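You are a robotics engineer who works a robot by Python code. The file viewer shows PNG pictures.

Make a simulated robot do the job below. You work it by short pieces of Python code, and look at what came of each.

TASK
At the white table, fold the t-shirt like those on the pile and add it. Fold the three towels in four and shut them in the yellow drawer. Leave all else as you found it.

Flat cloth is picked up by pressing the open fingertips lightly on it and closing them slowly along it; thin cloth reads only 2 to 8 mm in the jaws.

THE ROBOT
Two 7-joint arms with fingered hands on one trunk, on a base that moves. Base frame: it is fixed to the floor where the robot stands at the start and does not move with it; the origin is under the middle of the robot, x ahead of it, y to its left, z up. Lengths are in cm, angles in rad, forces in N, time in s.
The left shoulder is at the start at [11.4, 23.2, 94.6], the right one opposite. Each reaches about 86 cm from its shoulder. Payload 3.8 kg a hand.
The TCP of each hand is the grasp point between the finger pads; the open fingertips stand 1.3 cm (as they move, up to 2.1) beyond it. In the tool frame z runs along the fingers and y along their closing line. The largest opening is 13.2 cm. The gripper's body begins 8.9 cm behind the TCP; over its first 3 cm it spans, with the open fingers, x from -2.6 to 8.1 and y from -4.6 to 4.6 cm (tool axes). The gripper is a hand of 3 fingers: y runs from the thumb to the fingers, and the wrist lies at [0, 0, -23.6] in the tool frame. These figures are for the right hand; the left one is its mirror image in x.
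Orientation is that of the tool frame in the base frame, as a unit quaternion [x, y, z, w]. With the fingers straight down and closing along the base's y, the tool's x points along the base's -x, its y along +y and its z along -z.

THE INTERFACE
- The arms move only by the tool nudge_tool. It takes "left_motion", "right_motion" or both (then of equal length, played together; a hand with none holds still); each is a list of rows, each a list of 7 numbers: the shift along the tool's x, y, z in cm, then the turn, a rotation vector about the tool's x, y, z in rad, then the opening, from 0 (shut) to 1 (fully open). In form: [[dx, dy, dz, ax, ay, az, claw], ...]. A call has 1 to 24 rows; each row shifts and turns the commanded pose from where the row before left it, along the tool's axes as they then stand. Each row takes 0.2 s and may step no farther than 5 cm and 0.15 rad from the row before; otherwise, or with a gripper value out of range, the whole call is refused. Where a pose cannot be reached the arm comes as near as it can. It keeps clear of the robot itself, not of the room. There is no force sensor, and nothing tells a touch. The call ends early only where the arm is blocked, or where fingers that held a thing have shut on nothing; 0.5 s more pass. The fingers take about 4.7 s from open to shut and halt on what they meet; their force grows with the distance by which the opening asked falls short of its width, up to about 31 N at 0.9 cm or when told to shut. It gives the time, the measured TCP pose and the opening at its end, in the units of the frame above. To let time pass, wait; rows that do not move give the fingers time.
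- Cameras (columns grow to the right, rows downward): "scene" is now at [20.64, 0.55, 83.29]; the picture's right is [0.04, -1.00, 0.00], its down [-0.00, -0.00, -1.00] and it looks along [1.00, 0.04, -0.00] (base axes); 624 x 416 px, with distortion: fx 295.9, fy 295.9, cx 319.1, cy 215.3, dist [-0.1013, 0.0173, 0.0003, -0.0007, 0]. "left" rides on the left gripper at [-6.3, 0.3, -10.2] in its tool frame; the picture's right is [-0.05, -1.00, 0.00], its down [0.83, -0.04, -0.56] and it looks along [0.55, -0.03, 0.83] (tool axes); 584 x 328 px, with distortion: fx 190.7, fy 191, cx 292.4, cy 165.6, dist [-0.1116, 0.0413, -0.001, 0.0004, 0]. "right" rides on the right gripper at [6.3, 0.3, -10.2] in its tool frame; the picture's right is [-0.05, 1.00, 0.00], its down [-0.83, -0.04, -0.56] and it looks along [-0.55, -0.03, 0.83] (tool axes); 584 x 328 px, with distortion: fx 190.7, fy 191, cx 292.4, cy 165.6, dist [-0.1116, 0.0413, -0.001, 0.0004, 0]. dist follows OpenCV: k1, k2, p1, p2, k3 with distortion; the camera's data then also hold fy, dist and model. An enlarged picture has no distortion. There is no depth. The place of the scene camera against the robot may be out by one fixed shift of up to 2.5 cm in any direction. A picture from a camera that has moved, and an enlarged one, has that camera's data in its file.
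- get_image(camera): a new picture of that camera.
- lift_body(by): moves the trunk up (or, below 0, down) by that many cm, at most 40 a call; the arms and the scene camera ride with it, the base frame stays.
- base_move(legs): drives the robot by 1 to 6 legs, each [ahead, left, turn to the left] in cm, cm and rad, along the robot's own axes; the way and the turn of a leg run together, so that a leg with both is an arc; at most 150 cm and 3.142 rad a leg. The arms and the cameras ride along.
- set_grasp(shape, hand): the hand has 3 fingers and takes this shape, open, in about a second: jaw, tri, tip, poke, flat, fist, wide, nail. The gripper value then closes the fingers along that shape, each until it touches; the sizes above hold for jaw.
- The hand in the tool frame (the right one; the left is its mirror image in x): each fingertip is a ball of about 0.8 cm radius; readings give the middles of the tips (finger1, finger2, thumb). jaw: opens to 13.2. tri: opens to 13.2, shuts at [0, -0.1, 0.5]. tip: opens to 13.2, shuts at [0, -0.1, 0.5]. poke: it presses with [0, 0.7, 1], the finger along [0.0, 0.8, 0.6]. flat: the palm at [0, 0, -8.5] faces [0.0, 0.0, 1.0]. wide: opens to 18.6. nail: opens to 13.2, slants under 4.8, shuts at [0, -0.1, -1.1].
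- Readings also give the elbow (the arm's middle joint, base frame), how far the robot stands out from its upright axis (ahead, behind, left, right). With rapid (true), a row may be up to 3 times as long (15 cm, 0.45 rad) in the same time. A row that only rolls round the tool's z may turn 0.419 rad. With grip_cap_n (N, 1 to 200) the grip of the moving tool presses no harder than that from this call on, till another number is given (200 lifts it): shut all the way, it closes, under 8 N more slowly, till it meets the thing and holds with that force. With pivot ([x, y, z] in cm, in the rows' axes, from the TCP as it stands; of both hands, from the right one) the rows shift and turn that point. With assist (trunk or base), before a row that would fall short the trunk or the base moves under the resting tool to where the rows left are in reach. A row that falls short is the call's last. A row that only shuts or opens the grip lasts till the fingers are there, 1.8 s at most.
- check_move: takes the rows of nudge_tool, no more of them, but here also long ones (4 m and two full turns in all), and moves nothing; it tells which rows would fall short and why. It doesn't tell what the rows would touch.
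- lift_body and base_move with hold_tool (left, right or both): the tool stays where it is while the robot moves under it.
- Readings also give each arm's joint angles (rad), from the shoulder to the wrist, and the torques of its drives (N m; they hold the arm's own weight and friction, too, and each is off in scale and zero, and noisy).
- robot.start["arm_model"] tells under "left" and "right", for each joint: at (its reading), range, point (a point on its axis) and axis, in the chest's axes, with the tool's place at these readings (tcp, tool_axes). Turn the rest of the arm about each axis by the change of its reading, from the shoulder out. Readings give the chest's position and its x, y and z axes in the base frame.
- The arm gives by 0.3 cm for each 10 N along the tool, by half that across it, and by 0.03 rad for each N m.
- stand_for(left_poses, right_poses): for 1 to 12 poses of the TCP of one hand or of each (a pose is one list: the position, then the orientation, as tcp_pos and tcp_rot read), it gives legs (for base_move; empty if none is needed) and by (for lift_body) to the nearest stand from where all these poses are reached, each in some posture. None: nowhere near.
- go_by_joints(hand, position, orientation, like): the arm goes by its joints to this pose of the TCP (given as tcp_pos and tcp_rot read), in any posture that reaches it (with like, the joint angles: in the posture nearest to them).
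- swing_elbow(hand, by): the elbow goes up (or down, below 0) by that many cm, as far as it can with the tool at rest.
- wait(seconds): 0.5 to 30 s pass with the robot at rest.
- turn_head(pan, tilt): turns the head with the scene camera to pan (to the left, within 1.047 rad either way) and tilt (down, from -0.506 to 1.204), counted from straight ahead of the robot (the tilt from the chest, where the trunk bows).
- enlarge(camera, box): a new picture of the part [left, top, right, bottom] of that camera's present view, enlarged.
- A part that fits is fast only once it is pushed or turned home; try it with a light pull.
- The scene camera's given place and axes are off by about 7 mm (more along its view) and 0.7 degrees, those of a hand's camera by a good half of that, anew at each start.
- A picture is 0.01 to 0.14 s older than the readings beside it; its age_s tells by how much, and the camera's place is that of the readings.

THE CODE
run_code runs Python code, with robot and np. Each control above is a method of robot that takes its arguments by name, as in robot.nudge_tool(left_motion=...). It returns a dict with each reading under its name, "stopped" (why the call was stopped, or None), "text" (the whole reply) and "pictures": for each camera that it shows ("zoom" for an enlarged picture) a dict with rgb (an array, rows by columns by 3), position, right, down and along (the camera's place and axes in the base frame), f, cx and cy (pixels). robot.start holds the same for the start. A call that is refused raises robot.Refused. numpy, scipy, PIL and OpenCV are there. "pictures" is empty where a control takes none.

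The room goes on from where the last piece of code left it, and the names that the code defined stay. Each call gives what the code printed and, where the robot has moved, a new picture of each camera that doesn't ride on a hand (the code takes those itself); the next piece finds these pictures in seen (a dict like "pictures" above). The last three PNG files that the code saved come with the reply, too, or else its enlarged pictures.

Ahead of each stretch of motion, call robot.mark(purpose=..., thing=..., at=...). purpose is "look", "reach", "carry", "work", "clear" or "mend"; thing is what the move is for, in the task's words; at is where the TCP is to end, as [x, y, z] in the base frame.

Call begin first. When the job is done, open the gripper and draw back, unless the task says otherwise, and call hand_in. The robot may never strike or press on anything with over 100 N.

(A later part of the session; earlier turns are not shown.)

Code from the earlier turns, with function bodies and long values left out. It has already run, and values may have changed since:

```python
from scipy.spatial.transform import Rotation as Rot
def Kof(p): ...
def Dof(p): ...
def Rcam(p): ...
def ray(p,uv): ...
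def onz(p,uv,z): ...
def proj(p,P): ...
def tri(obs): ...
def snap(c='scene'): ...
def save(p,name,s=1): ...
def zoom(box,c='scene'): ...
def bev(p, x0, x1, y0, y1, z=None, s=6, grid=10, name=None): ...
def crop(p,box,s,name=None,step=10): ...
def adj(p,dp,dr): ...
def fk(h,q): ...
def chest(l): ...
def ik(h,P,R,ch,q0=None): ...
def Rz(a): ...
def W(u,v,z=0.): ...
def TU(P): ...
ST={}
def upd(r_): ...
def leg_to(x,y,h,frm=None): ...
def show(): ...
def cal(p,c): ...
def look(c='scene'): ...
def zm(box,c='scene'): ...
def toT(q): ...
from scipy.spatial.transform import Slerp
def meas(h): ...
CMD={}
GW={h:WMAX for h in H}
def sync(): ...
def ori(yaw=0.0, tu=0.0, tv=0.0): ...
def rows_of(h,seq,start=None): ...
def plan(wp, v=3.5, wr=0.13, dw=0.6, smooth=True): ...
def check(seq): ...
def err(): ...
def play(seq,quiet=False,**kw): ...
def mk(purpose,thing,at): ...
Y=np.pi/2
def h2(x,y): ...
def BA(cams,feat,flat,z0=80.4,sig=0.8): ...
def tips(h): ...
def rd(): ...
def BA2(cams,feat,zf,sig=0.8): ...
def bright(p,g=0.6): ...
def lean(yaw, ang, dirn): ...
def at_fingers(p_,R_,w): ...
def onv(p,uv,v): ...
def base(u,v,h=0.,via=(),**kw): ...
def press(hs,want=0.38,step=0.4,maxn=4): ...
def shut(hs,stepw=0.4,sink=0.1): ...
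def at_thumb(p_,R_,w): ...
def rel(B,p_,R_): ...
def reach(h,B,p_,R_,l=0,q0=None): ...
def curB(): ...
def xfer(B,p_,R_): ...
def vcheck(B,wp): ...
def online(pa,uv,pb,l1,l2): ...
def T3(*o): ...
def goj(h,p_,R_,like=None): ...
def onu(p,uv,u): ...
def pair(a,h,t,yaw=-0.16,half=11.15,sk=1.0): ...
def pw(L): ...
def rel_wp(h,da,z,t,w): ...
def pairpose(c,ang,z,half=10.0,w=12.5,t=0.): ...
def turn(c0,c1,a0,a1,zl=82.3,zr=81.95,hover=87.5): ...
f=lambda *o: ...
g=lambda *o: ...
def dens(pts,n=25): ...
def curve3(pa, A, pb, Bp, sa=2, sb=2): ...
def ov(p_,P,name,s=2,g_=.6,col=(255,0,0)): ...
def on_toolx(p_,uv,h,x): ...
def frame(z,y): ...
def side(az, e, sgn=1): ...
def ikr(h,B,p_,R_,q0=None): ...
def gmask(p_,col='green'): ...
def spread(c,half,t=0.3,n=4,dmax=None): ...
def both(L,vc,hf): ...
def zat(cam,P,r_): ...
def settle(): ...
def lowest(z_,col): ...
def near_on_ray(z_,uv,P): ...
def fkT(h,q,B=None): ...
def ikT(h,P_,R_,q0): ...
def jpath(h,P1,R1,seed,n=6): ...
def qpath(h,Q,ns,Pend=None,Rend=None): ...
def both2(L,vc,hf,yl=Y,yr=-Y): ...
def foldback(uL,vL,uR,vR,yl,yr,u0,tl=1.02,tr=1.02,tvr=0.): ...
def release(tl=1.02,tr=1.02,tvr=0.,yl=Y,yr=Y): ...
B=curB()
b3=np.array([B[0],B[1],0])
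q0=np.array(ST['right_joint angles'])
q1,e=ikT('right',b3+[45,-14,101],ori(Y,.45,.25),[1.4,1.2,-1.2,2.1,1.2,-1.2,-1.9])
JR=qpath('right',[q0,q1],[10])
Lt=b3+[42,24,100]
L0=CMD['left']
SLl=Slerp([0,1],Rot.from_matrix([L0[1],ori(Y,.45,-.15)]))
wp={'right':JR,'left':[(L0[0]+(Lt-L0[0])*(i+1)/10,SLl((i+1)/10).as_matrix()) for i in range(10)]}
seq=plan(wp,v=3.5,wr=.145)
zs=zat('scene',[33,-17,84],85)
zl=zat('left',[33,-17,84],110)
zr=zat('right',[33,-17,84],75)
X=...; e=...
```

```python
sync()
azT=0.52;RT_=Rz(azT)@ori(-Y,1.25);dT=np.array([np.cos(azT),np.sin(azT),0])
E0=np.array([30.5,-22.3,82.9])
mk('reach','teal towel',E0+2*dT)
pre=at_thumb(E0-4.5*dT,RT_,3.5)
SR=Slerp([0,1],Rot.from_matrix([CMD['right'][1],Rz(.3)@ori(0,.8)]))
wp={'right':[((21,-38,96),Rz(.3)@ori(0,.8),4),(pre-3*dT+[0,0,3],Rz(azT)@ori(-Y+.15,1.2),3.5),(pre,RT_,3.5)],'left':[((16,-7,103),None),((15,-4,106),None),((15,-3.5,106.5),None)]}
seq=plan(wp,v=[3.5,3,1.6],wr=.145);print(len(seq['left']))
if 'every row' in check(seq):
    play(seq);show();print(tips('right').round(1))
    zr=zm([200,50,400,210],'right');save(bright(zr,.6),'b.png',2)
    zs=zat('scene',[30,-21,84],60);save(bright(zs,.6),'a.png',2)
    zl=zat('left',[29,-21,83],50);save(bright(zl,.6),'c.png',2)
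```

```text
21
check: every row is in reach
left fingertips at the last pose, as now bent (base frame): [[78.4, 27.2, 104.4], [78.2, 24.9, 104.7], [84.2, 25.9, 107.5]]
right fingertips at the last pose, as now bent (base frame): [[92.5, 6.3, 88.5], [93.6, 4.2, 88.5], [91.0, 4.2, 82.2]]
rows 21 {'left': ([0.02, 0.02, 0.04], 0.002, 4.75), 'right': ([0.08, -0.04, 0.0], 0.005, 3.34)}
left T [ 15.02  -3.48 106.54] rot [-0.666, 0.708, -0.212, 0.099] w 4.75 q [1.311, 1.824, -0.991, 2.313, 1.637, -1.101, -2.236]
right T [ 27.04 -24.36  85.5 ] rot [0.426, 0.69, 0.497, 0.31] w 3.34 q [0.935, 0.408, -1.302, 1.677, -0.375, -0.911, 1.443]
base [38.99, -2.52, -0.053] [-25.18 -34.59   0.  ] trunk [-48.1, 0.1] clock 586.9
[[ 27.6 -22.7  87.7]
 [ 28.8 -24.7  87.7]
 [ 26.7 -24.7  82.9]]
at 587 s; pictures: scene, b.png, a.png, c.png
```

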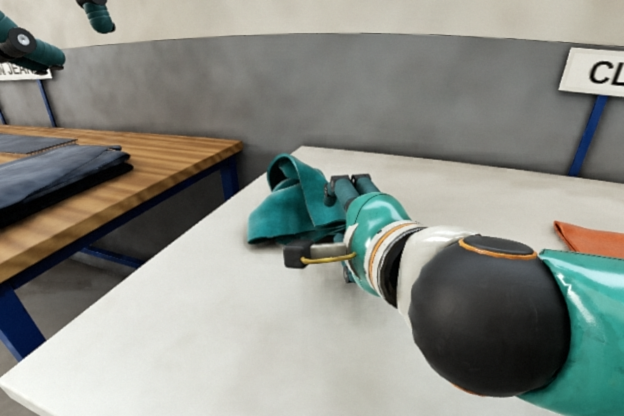

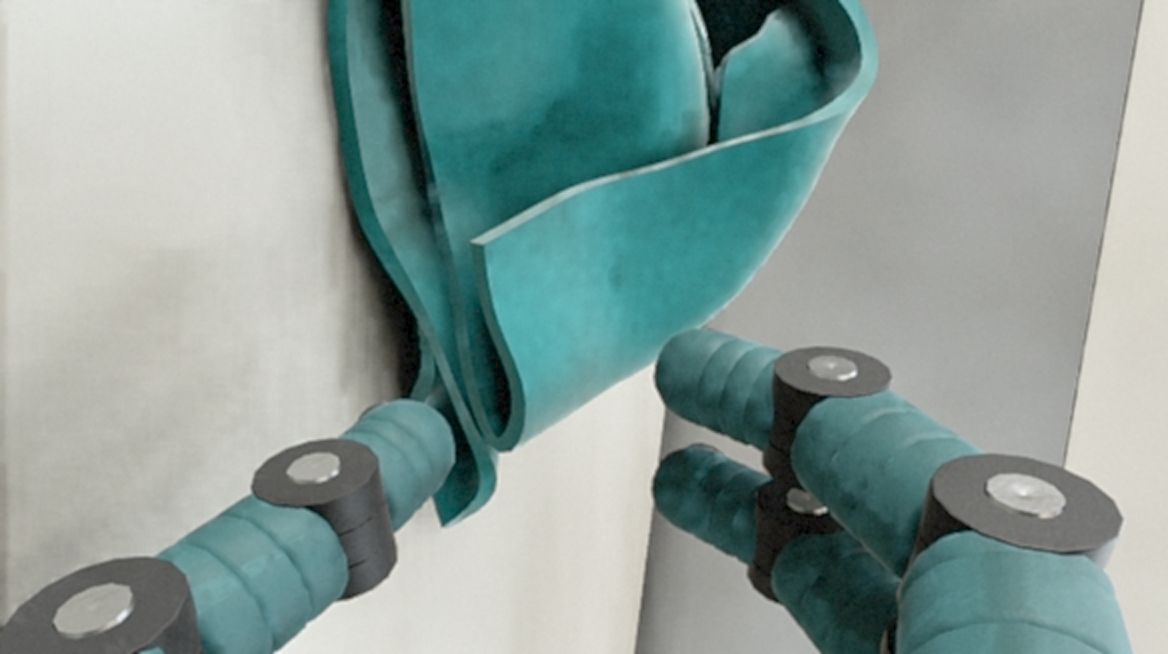

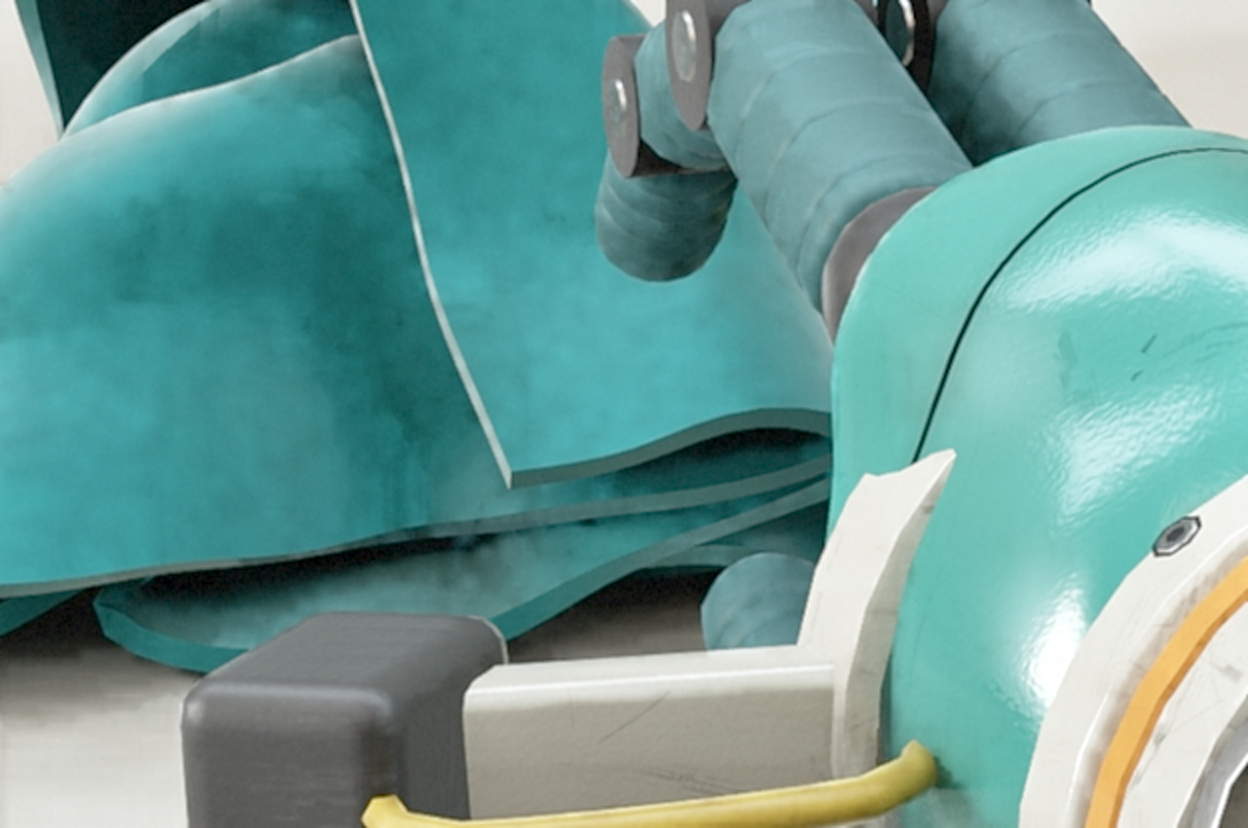

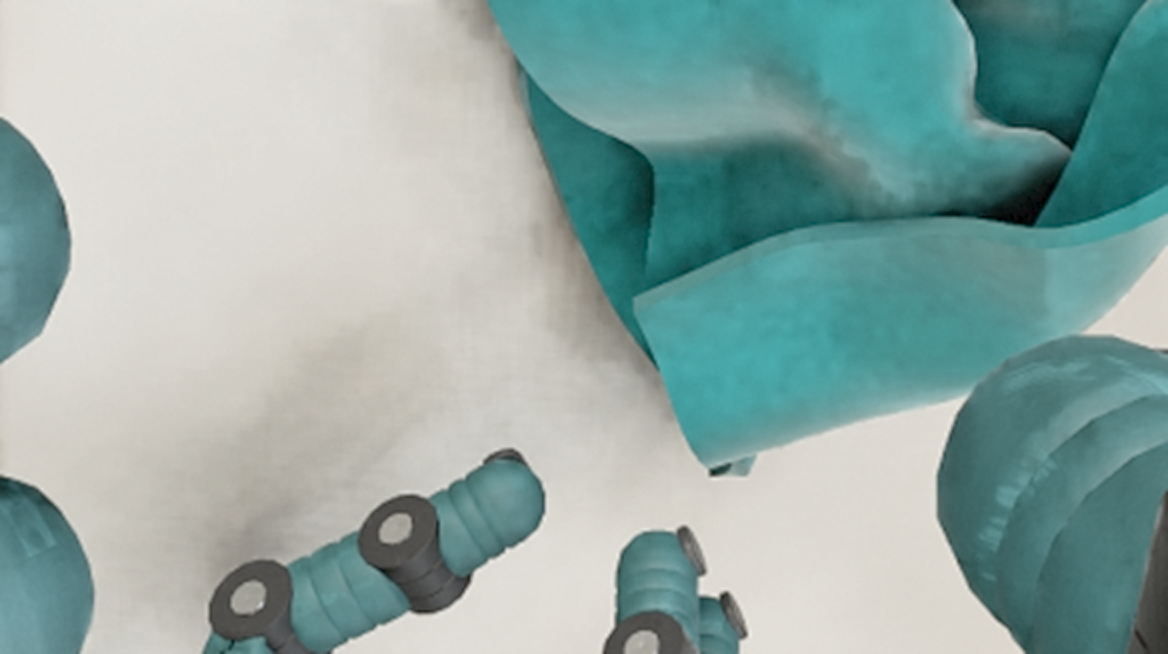

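```python
import inspect
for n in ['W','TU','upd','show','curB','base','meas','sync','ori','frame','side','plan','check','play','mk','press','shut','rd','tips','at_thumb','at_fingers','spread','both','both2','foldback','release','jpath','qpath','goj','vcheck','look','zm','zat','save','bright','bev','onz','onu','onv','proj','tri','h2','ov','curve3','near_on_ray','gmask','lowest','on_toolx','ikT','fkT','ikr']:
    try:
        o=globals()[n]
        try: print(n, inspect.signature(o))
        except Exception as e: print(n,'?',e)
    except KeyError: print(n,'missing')
show()
print(CMD, GW)
```

```text
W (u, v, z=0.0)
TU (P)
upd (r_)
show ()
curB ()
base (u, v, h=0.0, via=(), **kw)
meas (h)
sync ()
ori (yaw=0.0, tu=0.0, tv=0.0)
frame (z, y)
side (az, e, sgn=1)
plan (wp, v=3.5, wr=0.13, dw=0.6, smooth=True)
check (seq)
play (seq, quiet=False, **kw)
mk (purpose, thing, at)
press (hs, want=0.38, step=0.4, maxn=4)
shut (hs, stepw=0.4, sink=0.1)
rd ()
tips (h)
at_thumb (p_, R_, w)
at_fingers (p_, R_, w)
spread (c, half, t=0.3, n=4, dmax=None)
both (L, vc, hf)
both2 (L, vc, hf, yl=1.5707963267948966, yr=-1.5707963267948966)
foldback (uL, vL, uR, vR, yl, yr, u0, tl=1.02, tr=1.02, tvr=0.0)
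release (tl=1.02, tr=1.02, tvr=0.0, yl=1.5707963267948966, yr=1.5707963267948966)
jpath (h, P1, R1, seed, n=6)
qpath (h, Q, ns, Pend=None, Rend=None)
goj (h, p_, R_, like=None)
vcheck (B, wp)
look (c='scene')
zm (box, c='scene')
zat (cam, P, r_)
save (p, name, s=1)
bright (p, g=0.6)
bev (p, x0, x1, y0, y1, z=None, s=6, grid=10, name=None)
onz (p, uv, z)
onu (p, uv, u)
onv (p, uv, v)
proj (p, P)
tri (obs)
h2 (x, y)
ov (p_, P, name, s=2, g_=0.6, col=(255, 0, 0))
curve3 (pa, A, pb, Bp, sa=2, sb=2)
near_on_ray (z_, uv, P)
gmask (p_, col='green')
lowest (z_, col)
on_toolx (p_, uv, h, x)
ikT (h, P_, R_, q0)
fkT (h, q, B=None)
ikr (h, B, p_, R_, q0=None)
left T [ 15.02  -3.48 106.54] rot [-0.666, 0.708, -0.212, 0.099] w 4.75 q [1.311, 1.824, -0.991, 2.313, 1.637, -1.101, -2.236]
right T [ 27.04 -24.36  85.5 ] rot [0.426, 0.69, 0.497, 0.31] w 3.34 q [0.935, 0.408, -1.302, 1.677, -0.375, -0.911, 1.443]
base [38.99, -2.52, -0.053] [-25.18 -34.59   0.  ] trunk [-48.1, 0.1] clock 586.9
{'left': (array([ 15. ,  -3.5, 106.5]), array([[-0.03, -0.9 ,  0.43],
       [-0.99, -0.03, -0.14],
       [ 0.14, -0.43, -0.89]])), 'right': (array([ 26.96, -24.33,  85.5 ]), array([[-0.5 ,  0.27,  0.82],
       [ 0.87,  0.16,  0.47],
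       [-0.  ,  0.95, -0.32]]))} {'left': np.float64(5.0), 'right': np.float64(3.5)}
at 587 s; pictures: none, as the robot has not moved
```

```python
pr=look('right'); ps=look('scene'); pl=look('left')
print(tips('right'))
save(pr,'a.png',2); save(ps,'b.png',2); save(pl,'c.png',2)
```

```text
[[ 27.58 -22.72  87.7 ]
 [ 28.83 -24.73  87.66]
 [ 26.69 -24.69  82.93]]
at 587 s; pictures: a.png, b.png, c.png
```

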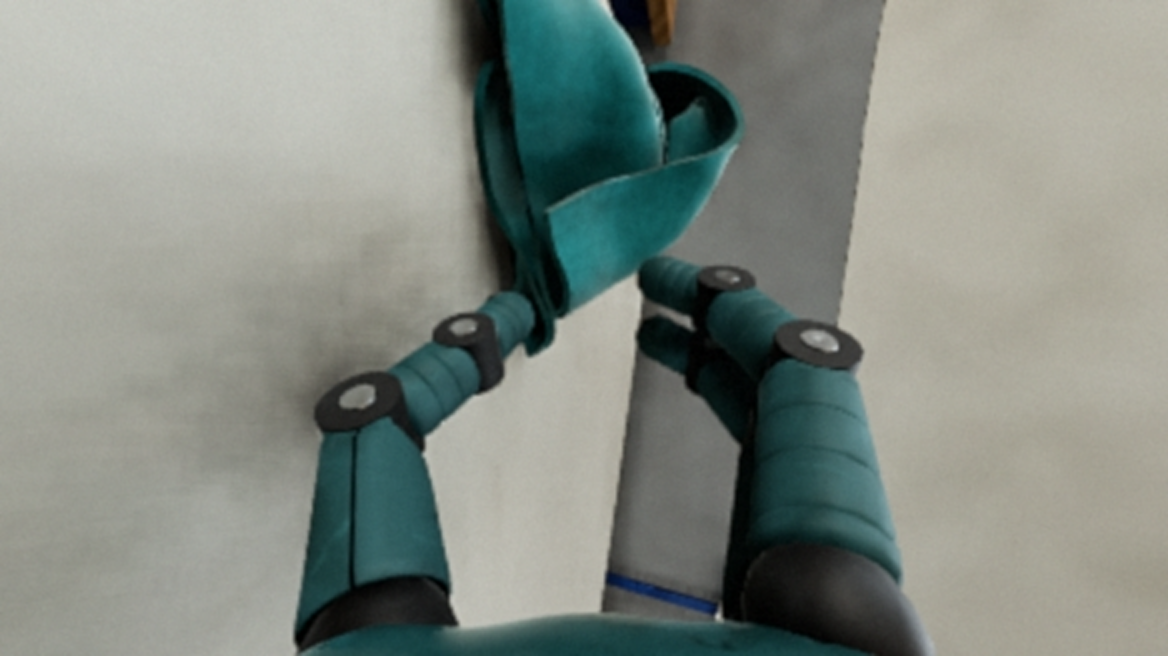

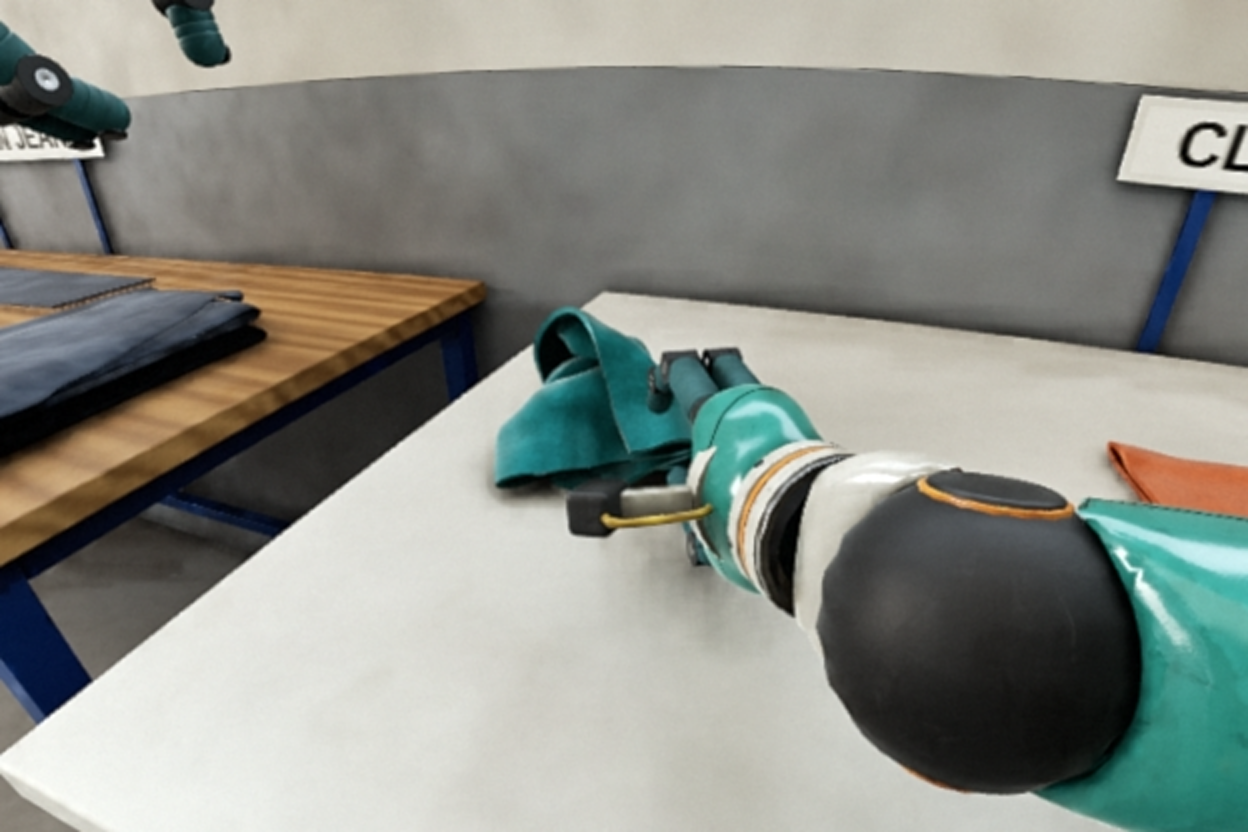

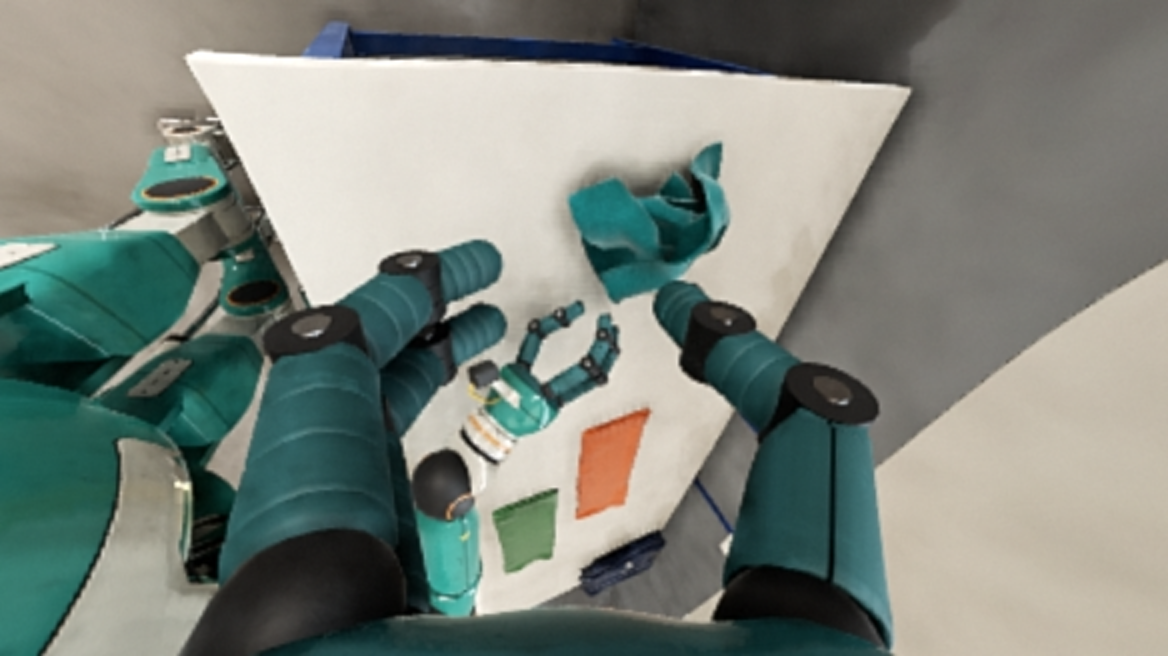

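```python
z1=zat('right',(30.5,-22,83),6)
z2=zat('left',(30.5,-22,83),8)
P=[np.array([30.6,-22.4,83.2])+k*dT for k in (-4,-2,0,2)]+[np.array([29.3,-19.9,83.3])]
ov(z1,np.array(P),'a.png',2)
ov(z2,np.array(P),'b.png',2)
print(z1['rgb'].shape)
```

```text
(327, 584, 3)
at 587 s; pictures: a.png, b.png
```

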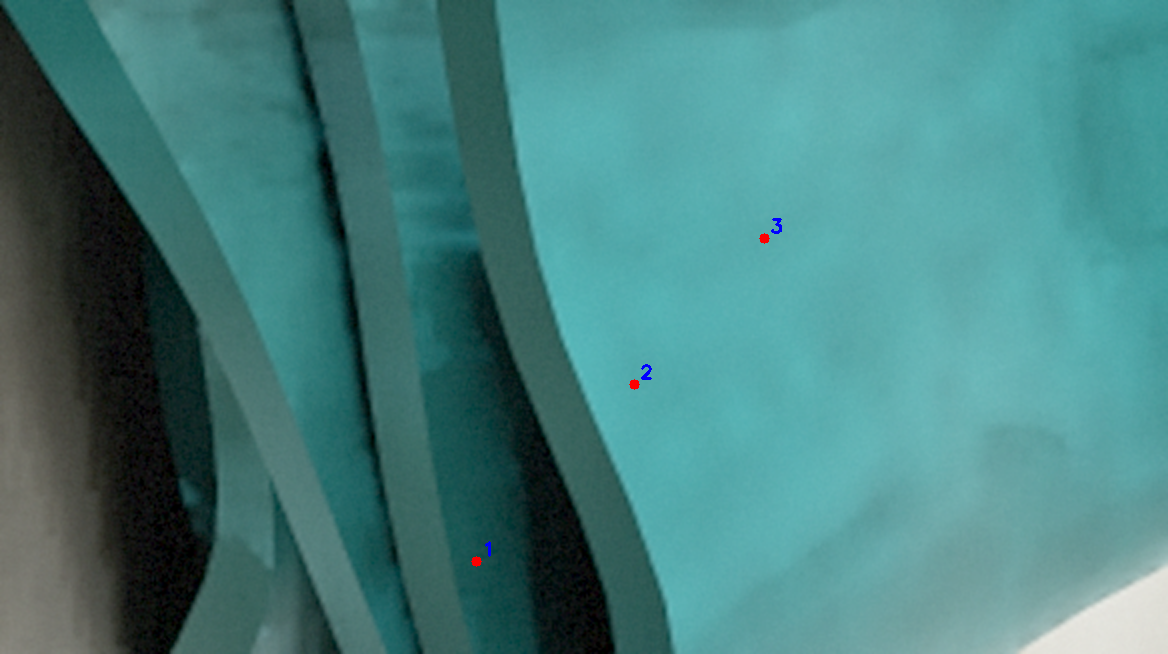

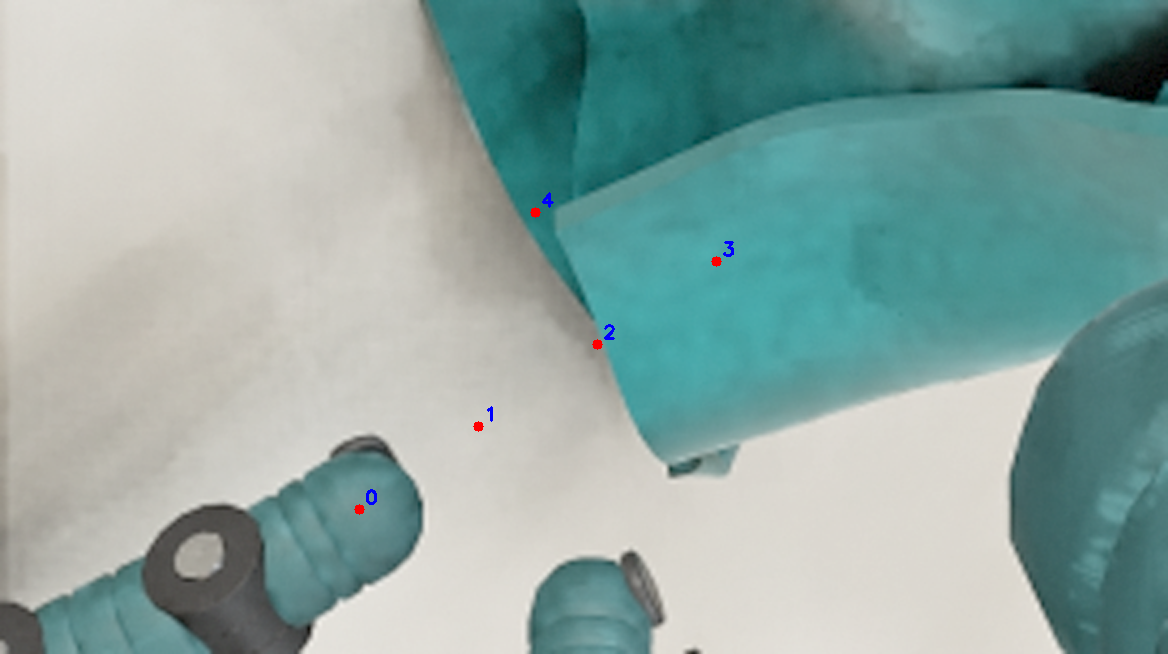

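```python
z1=zat('right',(29.5,-23,83),12)
P=[np.array([30.6,-22.4,82.9])+k*dT for k in (-4.5,-3,-1.5,0,2)]+[np.array([29.3,-19.9,83.3]),tips('right')[2]]
ov(z1,np.array(P),'a.png',2)
print(z1['position'], TU(z1['position']))
```

```text
[ 15.23 -23.81  88.99] [-47.62 -57.27  88.99]
at 587 s; pictures: a.png
```

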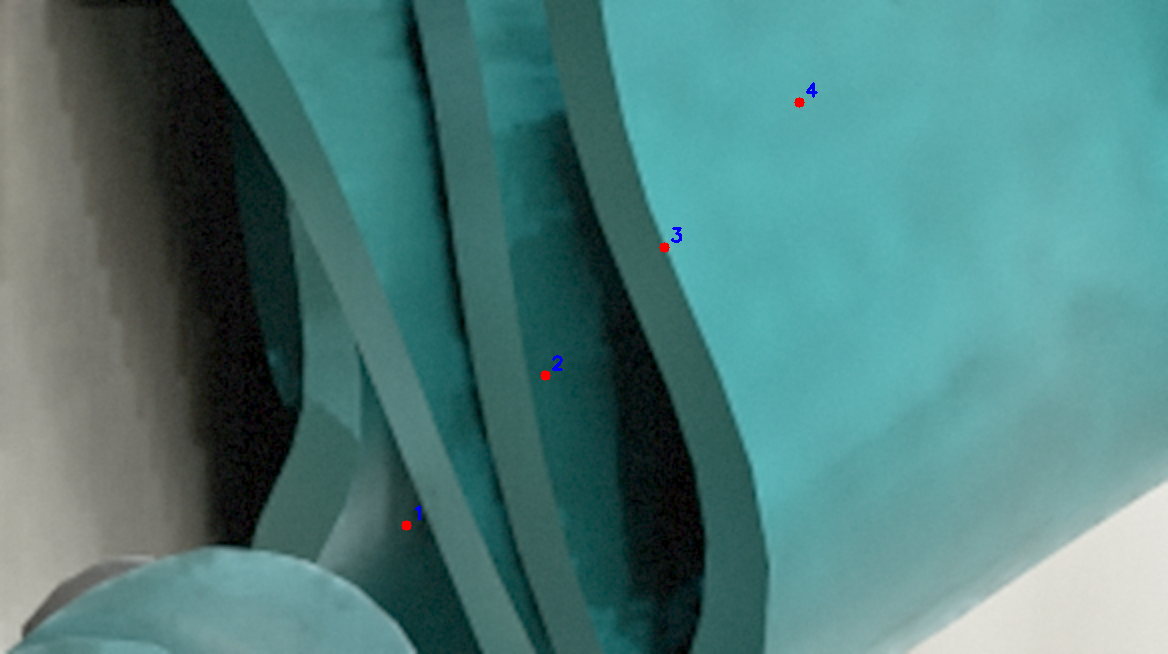

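```python
z1=zat('right',(29.5,-22.5,83),45)
z2=zat('left',(29.5,-22.5,83),30)
z3=zat('scene',(29.5,-21.5,83),45)
P=[tips('right')[2],np.array([30.6,-22.4,82.9]),np.array([29.3,-19.9,83.3])]
ov(z1,np.array(P),'a.png',2)
ov(z2,np.array(P),'b.png',2)
ov(z3,np.array(P),'c.png',2)
```

```text
at 587 s; pictures: a.png, b.png, c.png
```

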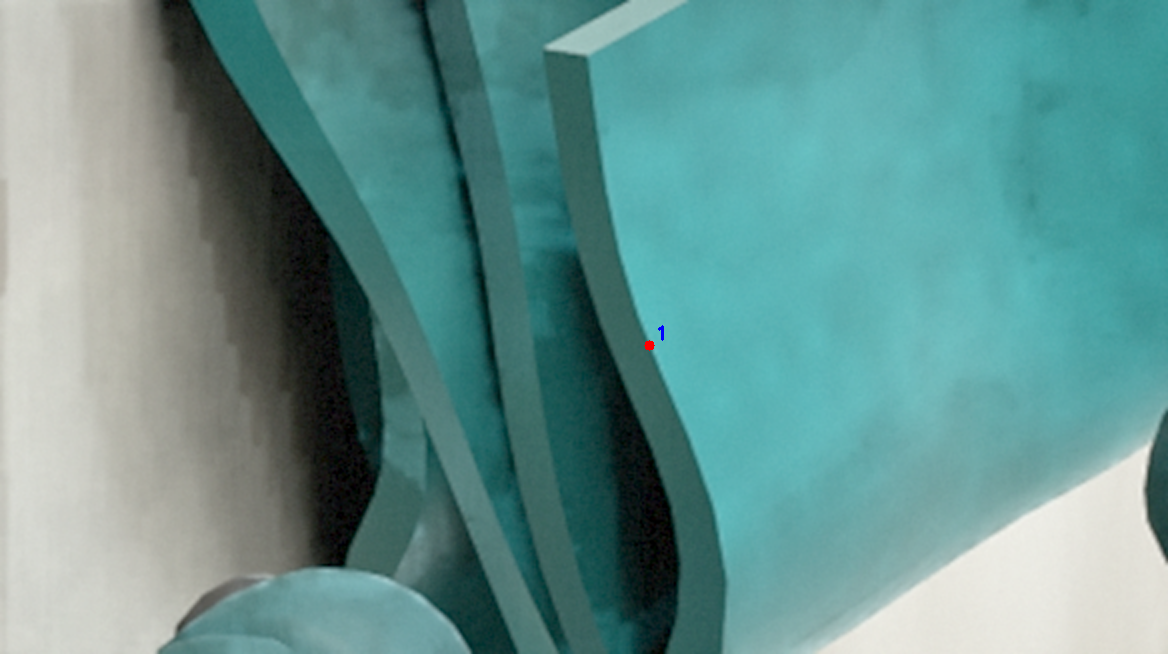

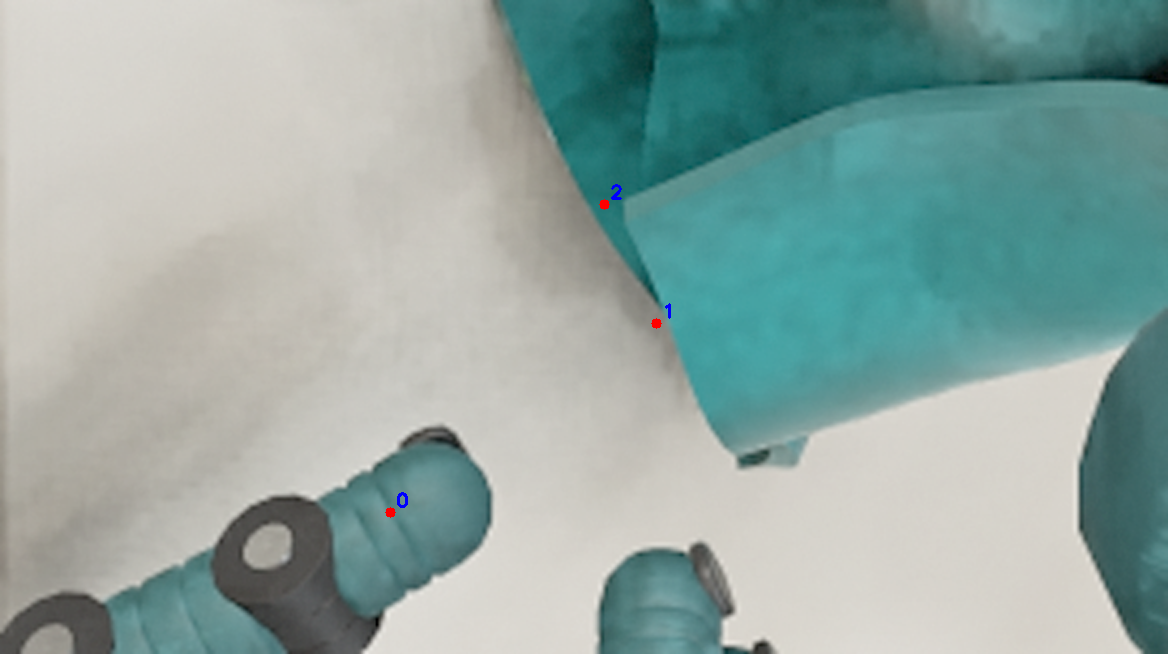

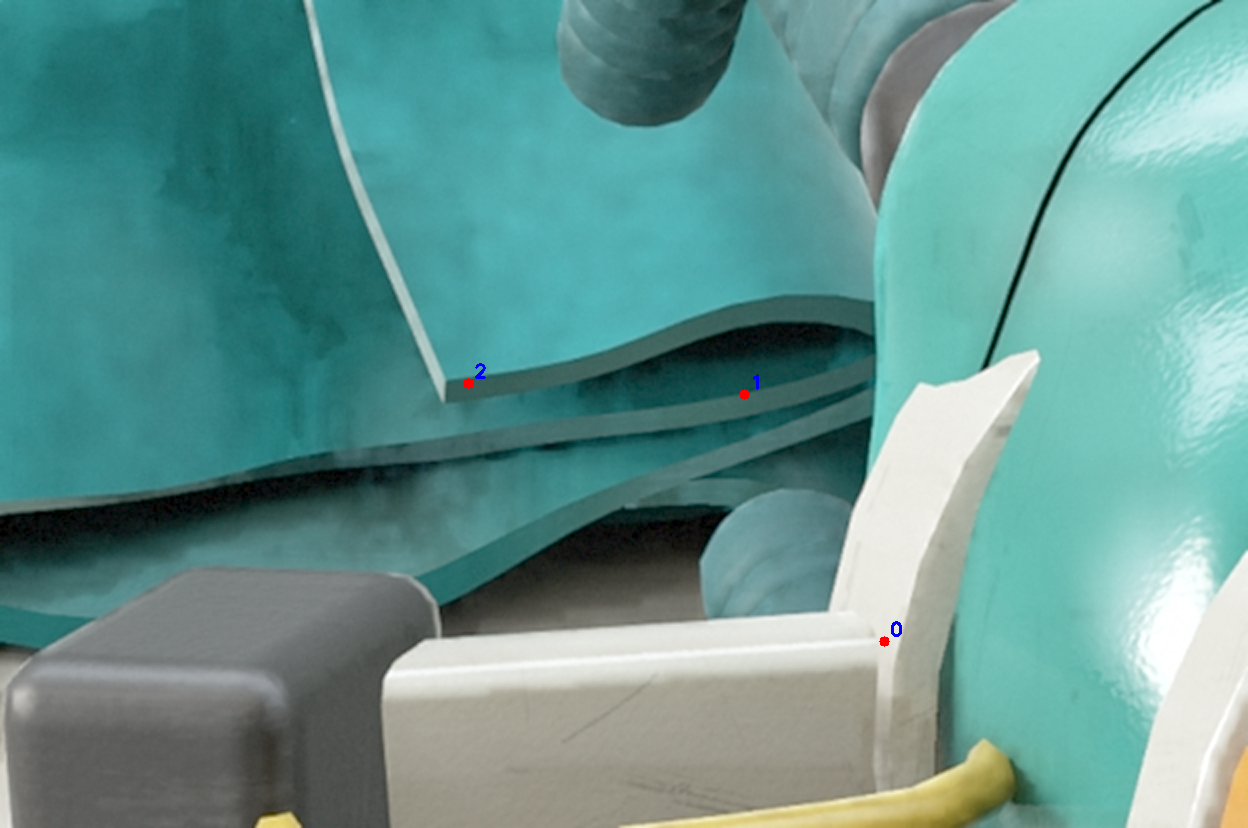

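```python
z1b=zat('right',(27.5,-24,83),70)
ov(z1b,np.array([tips('right')[2],tips('right')[0],tips('right')[1]]),'a.png',2)
import copy
def ray(p,uv):
    d=np.array(p['along'])+np.array(p['right'])*(uv[0]-p['cx'])/p['f']+np.array(p['down'])*(uv[1]-p['cy'])/p['f']
    return d/np.linalg.norm(d)
def corr(p,uv2,P):
    d=ray(p,((uv2[0]-0.5)/2,(uv2[1]-0.5)/2)); c=np.array(p['position'])
    foot=c+d*np.dot(P-c,d); s=P-foot
    q=dict(p); q['position']=c+s
    return q,s
th=tips('right')[2]
z2c,s2=corr(z2,(435,497),th); z3c,s3=corr(z3,(790,575),th)
print(s2,s3)
print('corner',g((z1,(590,55)),(z2c,(630,215)),(z3c,(447,380))))
print('corner raw',g((z1,(590,55)),(z2,(630,215)),(z3,(447,380))))
```

```text
[-0.6  -0.2  -0.13] [-0.11 -0.93 -0.46]
corner ([-2.4, -26.6, 92.7], [20.73, 20.91, 11.66])
corner raw ([-2.3, -26.3, 92.8], [20.43, 20.76, 11.76])
at 587 s; pictures: a.png
```

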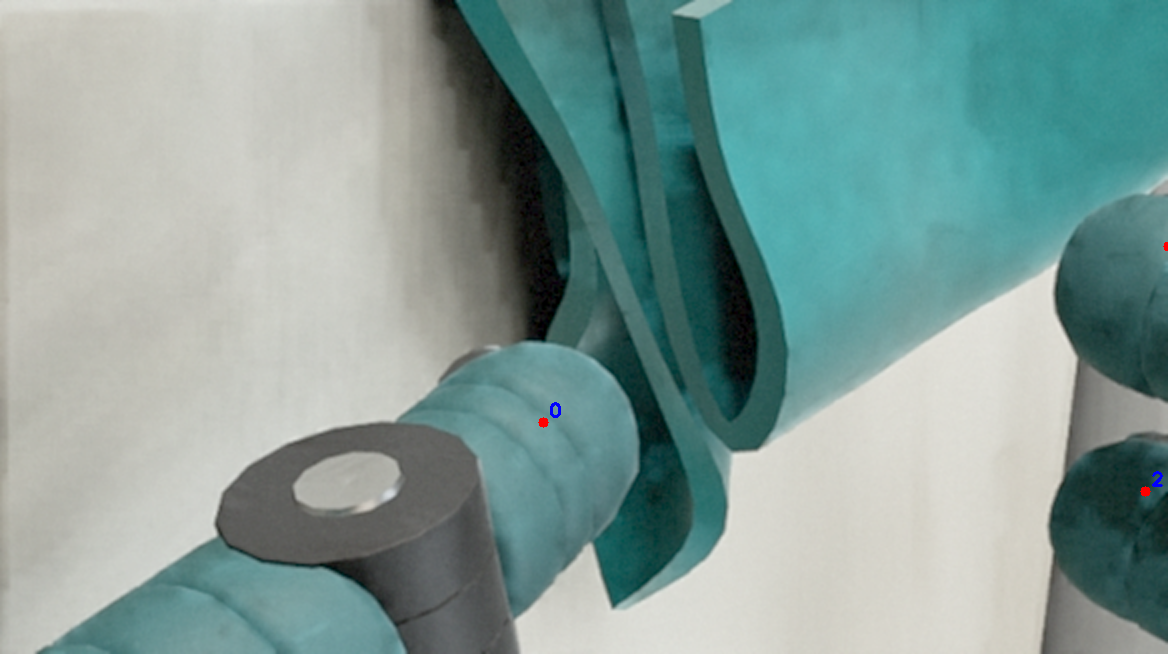

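```python
def px(uv2): return ((uv2[0]-0.5)/2,(uv2[1]-0.5)/2)
def tri2(*obs):
    A=np.zeros((3,3)); b=np.zeros(3); L=[]
    for p,uv2 in obs:
        d=ray(p,px(uv2)); c=np.array(p['position']); M=np.eye(3)-np.outer(d,d); A+=M; b+=M@c; L.append((c,M))
    X=np.linalg.solve(A,b)
    return np.round(X,2),[round(float(np.linalg.norm(M@(X-c))),2) for c,M in L]
z1c,s1=corr(z1b,(535,445),th); print(s1)
print('corner',tri2((z1c,(698,18)),(z2c,(630,215)),(z3c,(447,380))))
print('corner raw',tri2((z1b,(698,18)),(z2,(630,215)),(z3,(447,380))))
print('fold end',tri2((z1c,(760,449)),(z2c,(732,454))))
print(z1b['position'],z2['position'],z3['position'])
```

```text
[0.04 0.2  0.04]
corner (array([ 29.28, -20.61,  82.83]), [0.02, 0.03, 0.05])
corner raw (array([ 29.7 , -20.21,  82.94]), [0.61, 0.24, 0.65])
fold end (array([ 31.22, -24.83,  83.28]), [0.03, 0.03])
[ 15.23 -23.81  88.99] [ 10.75   4.11 114.75] [ -3.68 -30.13 103.84]
at 587 s; pictures: none, as the robot has not moved
```

```python
def cv3(pa,A,pb,B):
    B=np.array(B,float); Bd=np.vstack([np.linspace(B[i],B[i+1],30) for i in range(len(B)-1)])
    out=[]
    for a in A:
        best=min((tri2((pa,a),(pb,b)) for b in Bd), key=lambda t:t[1][0])
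        out.append(best); print(a,best)
    return out
print('flap underside')
cv3(z1c,[(675,18),(685,120),(705,200),(740,270),(757,330),(752,390)],z3c,[(445,402),(550,388),(630,366),(720,335),(795,323),(872,333)])
print('2nd layer top')
cv3(z1c,[(625,0),(650,100),(665,200),(675,280),(690,350),(712,405)],z3c,[(300,458),(450,438),(600,414),(720,398),(800,378),(872,357)])
print('3rd layer top')
_=cv3(z1c,[(540,70),(580,160),(615,250),(660,345)],z3c,[(420,578),(520,525),(620,485),(720,445),(800,415),(872,390)])
```

```text
flap underside
(675, 18) (array([ 28.87, -20.72,  82.79]), [0.0, 0.0])
(685, 120) (array([ 29.64, -21.54,  82.66]), [0.0, 0.0])
(705, 200) (array([ 30.34, -22.24,  82.67]), [0.0, 0.0])
(740, 270) (array([ 29.46, -22.96,  83.48]), [0.0, 0.0])
(757, 330) (array([ 29.7 , -23.52,  83.64]), [0.0, 0.0])
(752, 390) (array([ 30.45, -24.14,  83.37]), [0.0, 0.0])
2nd layer top
(625, 0) (array([ 29.41, -20.46,  81.99]), [0.0, 0.0])
(650, 100) (array([ 29.18, -21.45,  82.47]), [0.0, 0.0])
(665, 200) (array([ 29.76, -22.33,  82.48]), [0.0, 0.0])
(675, 280) (array([ 30.43, -23.1 ,  82.38]), [0.0, 0.0])
(690, 350) (array([ 31.45, -23.82,  82.21]), [0.0, 0.0])
(712, 405) (array([ 31.02, -24.38,  82.72]), [0.0, 0.0])
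3rd layer top
(540, 70) (array([ 23.3 , -22.24,  84.53]), [0.01, 0.01])
(580, 160) (array([ 27.11, -22.3 ,  82.87]), [0.0, 0.0])
(615, 250) (array([ 29.85, -22.87,  81.94]), [0.0, 0.0])
(660, 345) (array([ 29.  , -23.77,  82.93]), [0.0, 0.0])
at 587 s; pictures: none, as the robot has not moved
```

```python
A0=np.array([29.28,-20.61,82.83]); A1=np.array([31.22,-24.83,83.28])
e=(A1-A0); e[2]=0; e/=np.linalg.norm(e); n=np.array([-e[1],e[0],0]); print(e,n)
def onpl(p,uv2,P0,n):
    d=ray(p,px(uv2)); c=np.array(p['position']); return c+d*np.dot(P0-c,n)/np.dot(d,n)
for nm,p,L in [('flap under R',z1c,[(675,18),(685,120),(705,200),(740,270),(757,330),(752,390)]),('flap under S',z3c,[(445,402),(550,388),(630,366),(720,335),(795,323),(872,333)]),
   ('2nd top R',z1c,[(625,0),(650,100),(665,200),(675,280),(690,350),(712,405)]),('2nd top S',z3c,[(450,438),(600,414),(720,398),(800,378),(872,357)])]:
    print(nm,[(round(float((onpl(p,a,A0,n)-A0)@e),1),round(float(onpl(p,a,A0,n)[2]),2)) for a in L])
```

```text
[ 0.42 -0.91  0.  ] [0.91 0.42 0.  ]
flap under R [(0.0, 82.6), (1.0, 82.63), (1.8, 82.79), (2.5, 83.14), (3.2, 83.29), (3.9, 83.2)]
flap under S [(-0.0, 82.53), (1.0, 82.62), (1.8, 82.82), (2.7, 83.12), (3.5, 83.21), (4.3, 83.04)]
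2nd top R [(-0.1, 82.08), (0.8, 82.26), (1.9, 82.34), (2.7, 82.39), (3.5, 82.5), (4.2, 82.72)]
2nd top S [(0.0, 82.11), (1.5, 82.28), (2.7, 82.38), (3.5, 82.56), (4.3, 82.76)]
at 587 s; pictures: none, as the robot has not moved
```

```python
M=np.array([30.54,-23.34,82.85])
print(at_thumb(M,RT_,3.5), at_thumb(tips('right')[2],RT_,3.5), CMD['right'][0])
off=CMD['right'][0]-tips('right')[2]
pts=[M-2.0*n+[0,0,0.0],M-0.6*n+[0,0,-0.03],M+0.5*n+[0,0,0.2],M+1.6*n+[0,0,0.7]]
wp=[{'right':(p_+off,RT_,3.5)} for p_ in pts]
try:
    seq=plan(wp,v=0.7); print(len(seq)); print(check(seq))
except Exception as ex:
    import traceback; traceback.print_exc()
```

```text
[ 30.91 -23.13  85.45] [ 27.06 -24.48  85.53] [ 26.96 -24.33  85.5 ]
Traceback (most recent call last):
  File "code186", line 7, in <module>
    seq=plan(wp,v=0.7); print(len(seq)); print(check(seq))
  File "code13", line 20, in plan
    hs=list(wp);n=len(wp[hs[0]]);full={}
                      ~~^^^^^^^
TypeError: list indices must be integers or slices, not dict
at 587 s; pictures: none, as the robot has not moved
```

```python
wp={'right':[(p_+off,RT_,3.5) for p_ in pts]}
seq=plan(wp,v=0.7); print(type(seq), {k:len(v) for k,v in seq.items()} if isinstance(seq,dict) else len(seq)); print(check(seq))
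import dis
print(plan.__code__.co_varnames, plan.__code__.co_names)
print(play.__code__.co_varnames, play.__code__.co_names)
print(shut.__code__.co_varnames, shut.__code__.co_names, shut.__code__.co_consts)
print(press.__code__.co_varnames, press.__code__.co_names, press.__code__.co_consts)
```

```text
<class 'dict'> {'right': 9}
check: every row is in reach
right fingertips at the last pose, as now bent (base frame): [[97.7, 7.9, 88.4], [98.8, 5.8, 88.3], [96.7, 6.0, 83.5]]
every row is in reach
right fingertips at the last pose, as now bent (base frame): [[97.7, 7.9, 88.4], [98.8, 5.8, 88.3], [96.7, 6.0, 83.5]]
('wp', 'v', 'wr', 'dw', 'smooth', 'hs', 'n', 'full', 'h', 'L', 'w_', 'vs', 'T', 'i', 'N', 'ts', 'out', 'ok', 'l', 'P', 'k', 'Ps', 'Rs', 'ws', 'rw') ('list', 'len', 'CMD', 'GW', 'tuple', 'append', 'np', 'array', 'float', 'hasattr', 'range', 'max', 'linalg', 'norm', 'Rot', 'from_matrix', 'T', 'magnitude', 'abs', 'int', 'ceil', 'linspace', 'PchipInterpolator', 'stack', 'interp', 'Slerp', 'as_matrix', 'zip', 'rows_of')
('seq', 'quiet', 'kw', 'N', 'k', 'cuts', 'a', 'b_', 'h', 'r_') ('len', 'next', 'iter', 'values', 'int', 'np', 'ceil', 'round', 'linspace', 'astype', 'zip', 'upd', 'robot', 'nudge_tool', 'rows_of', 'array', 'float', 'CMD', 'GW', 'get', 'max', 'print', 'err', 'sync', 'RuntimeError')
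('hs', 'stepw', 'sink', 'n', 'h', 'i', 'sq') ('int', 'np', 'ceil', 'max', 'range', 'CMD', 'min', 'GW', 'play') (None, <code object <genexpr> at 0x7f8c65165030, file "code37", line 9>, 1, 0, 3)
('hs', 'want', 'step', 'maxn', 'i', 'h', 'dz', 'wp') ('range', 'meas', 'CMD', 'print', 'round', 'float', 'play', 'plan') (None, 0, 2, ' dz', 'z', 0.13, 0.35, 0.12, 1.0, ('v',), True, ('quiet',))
at 587 s; pictures: scene
```

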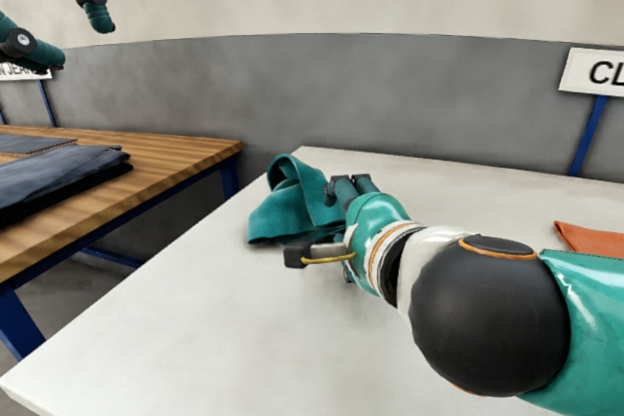

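```python
mk('reach','teal towel',tuple(pts[-1]+off))
play(seq)
print(tips('right'))
z1=zat('right',tips('right')[2],80); z2=zat('left',tips('right')[2],40); z3=zat('scene',tips('right')[2],70)
save(z1,'a.png',2); save(z2,'b.png',2); save(z3,'c.png',2)
```

```text
rows 9 {'left': ([0.03, 0.01, -0.01], 0.0, 4.75), 'right': ([0.01, -0.02, -0.0], 0.004, 3.34)}
[[ 32.81 -20.69  88.32]
 [ 34.06 -22.7   88.27]
 [ 31.92 -22.65  83.55]]
at 589 s; pictures: scene, a.png, b.png, c.png
```

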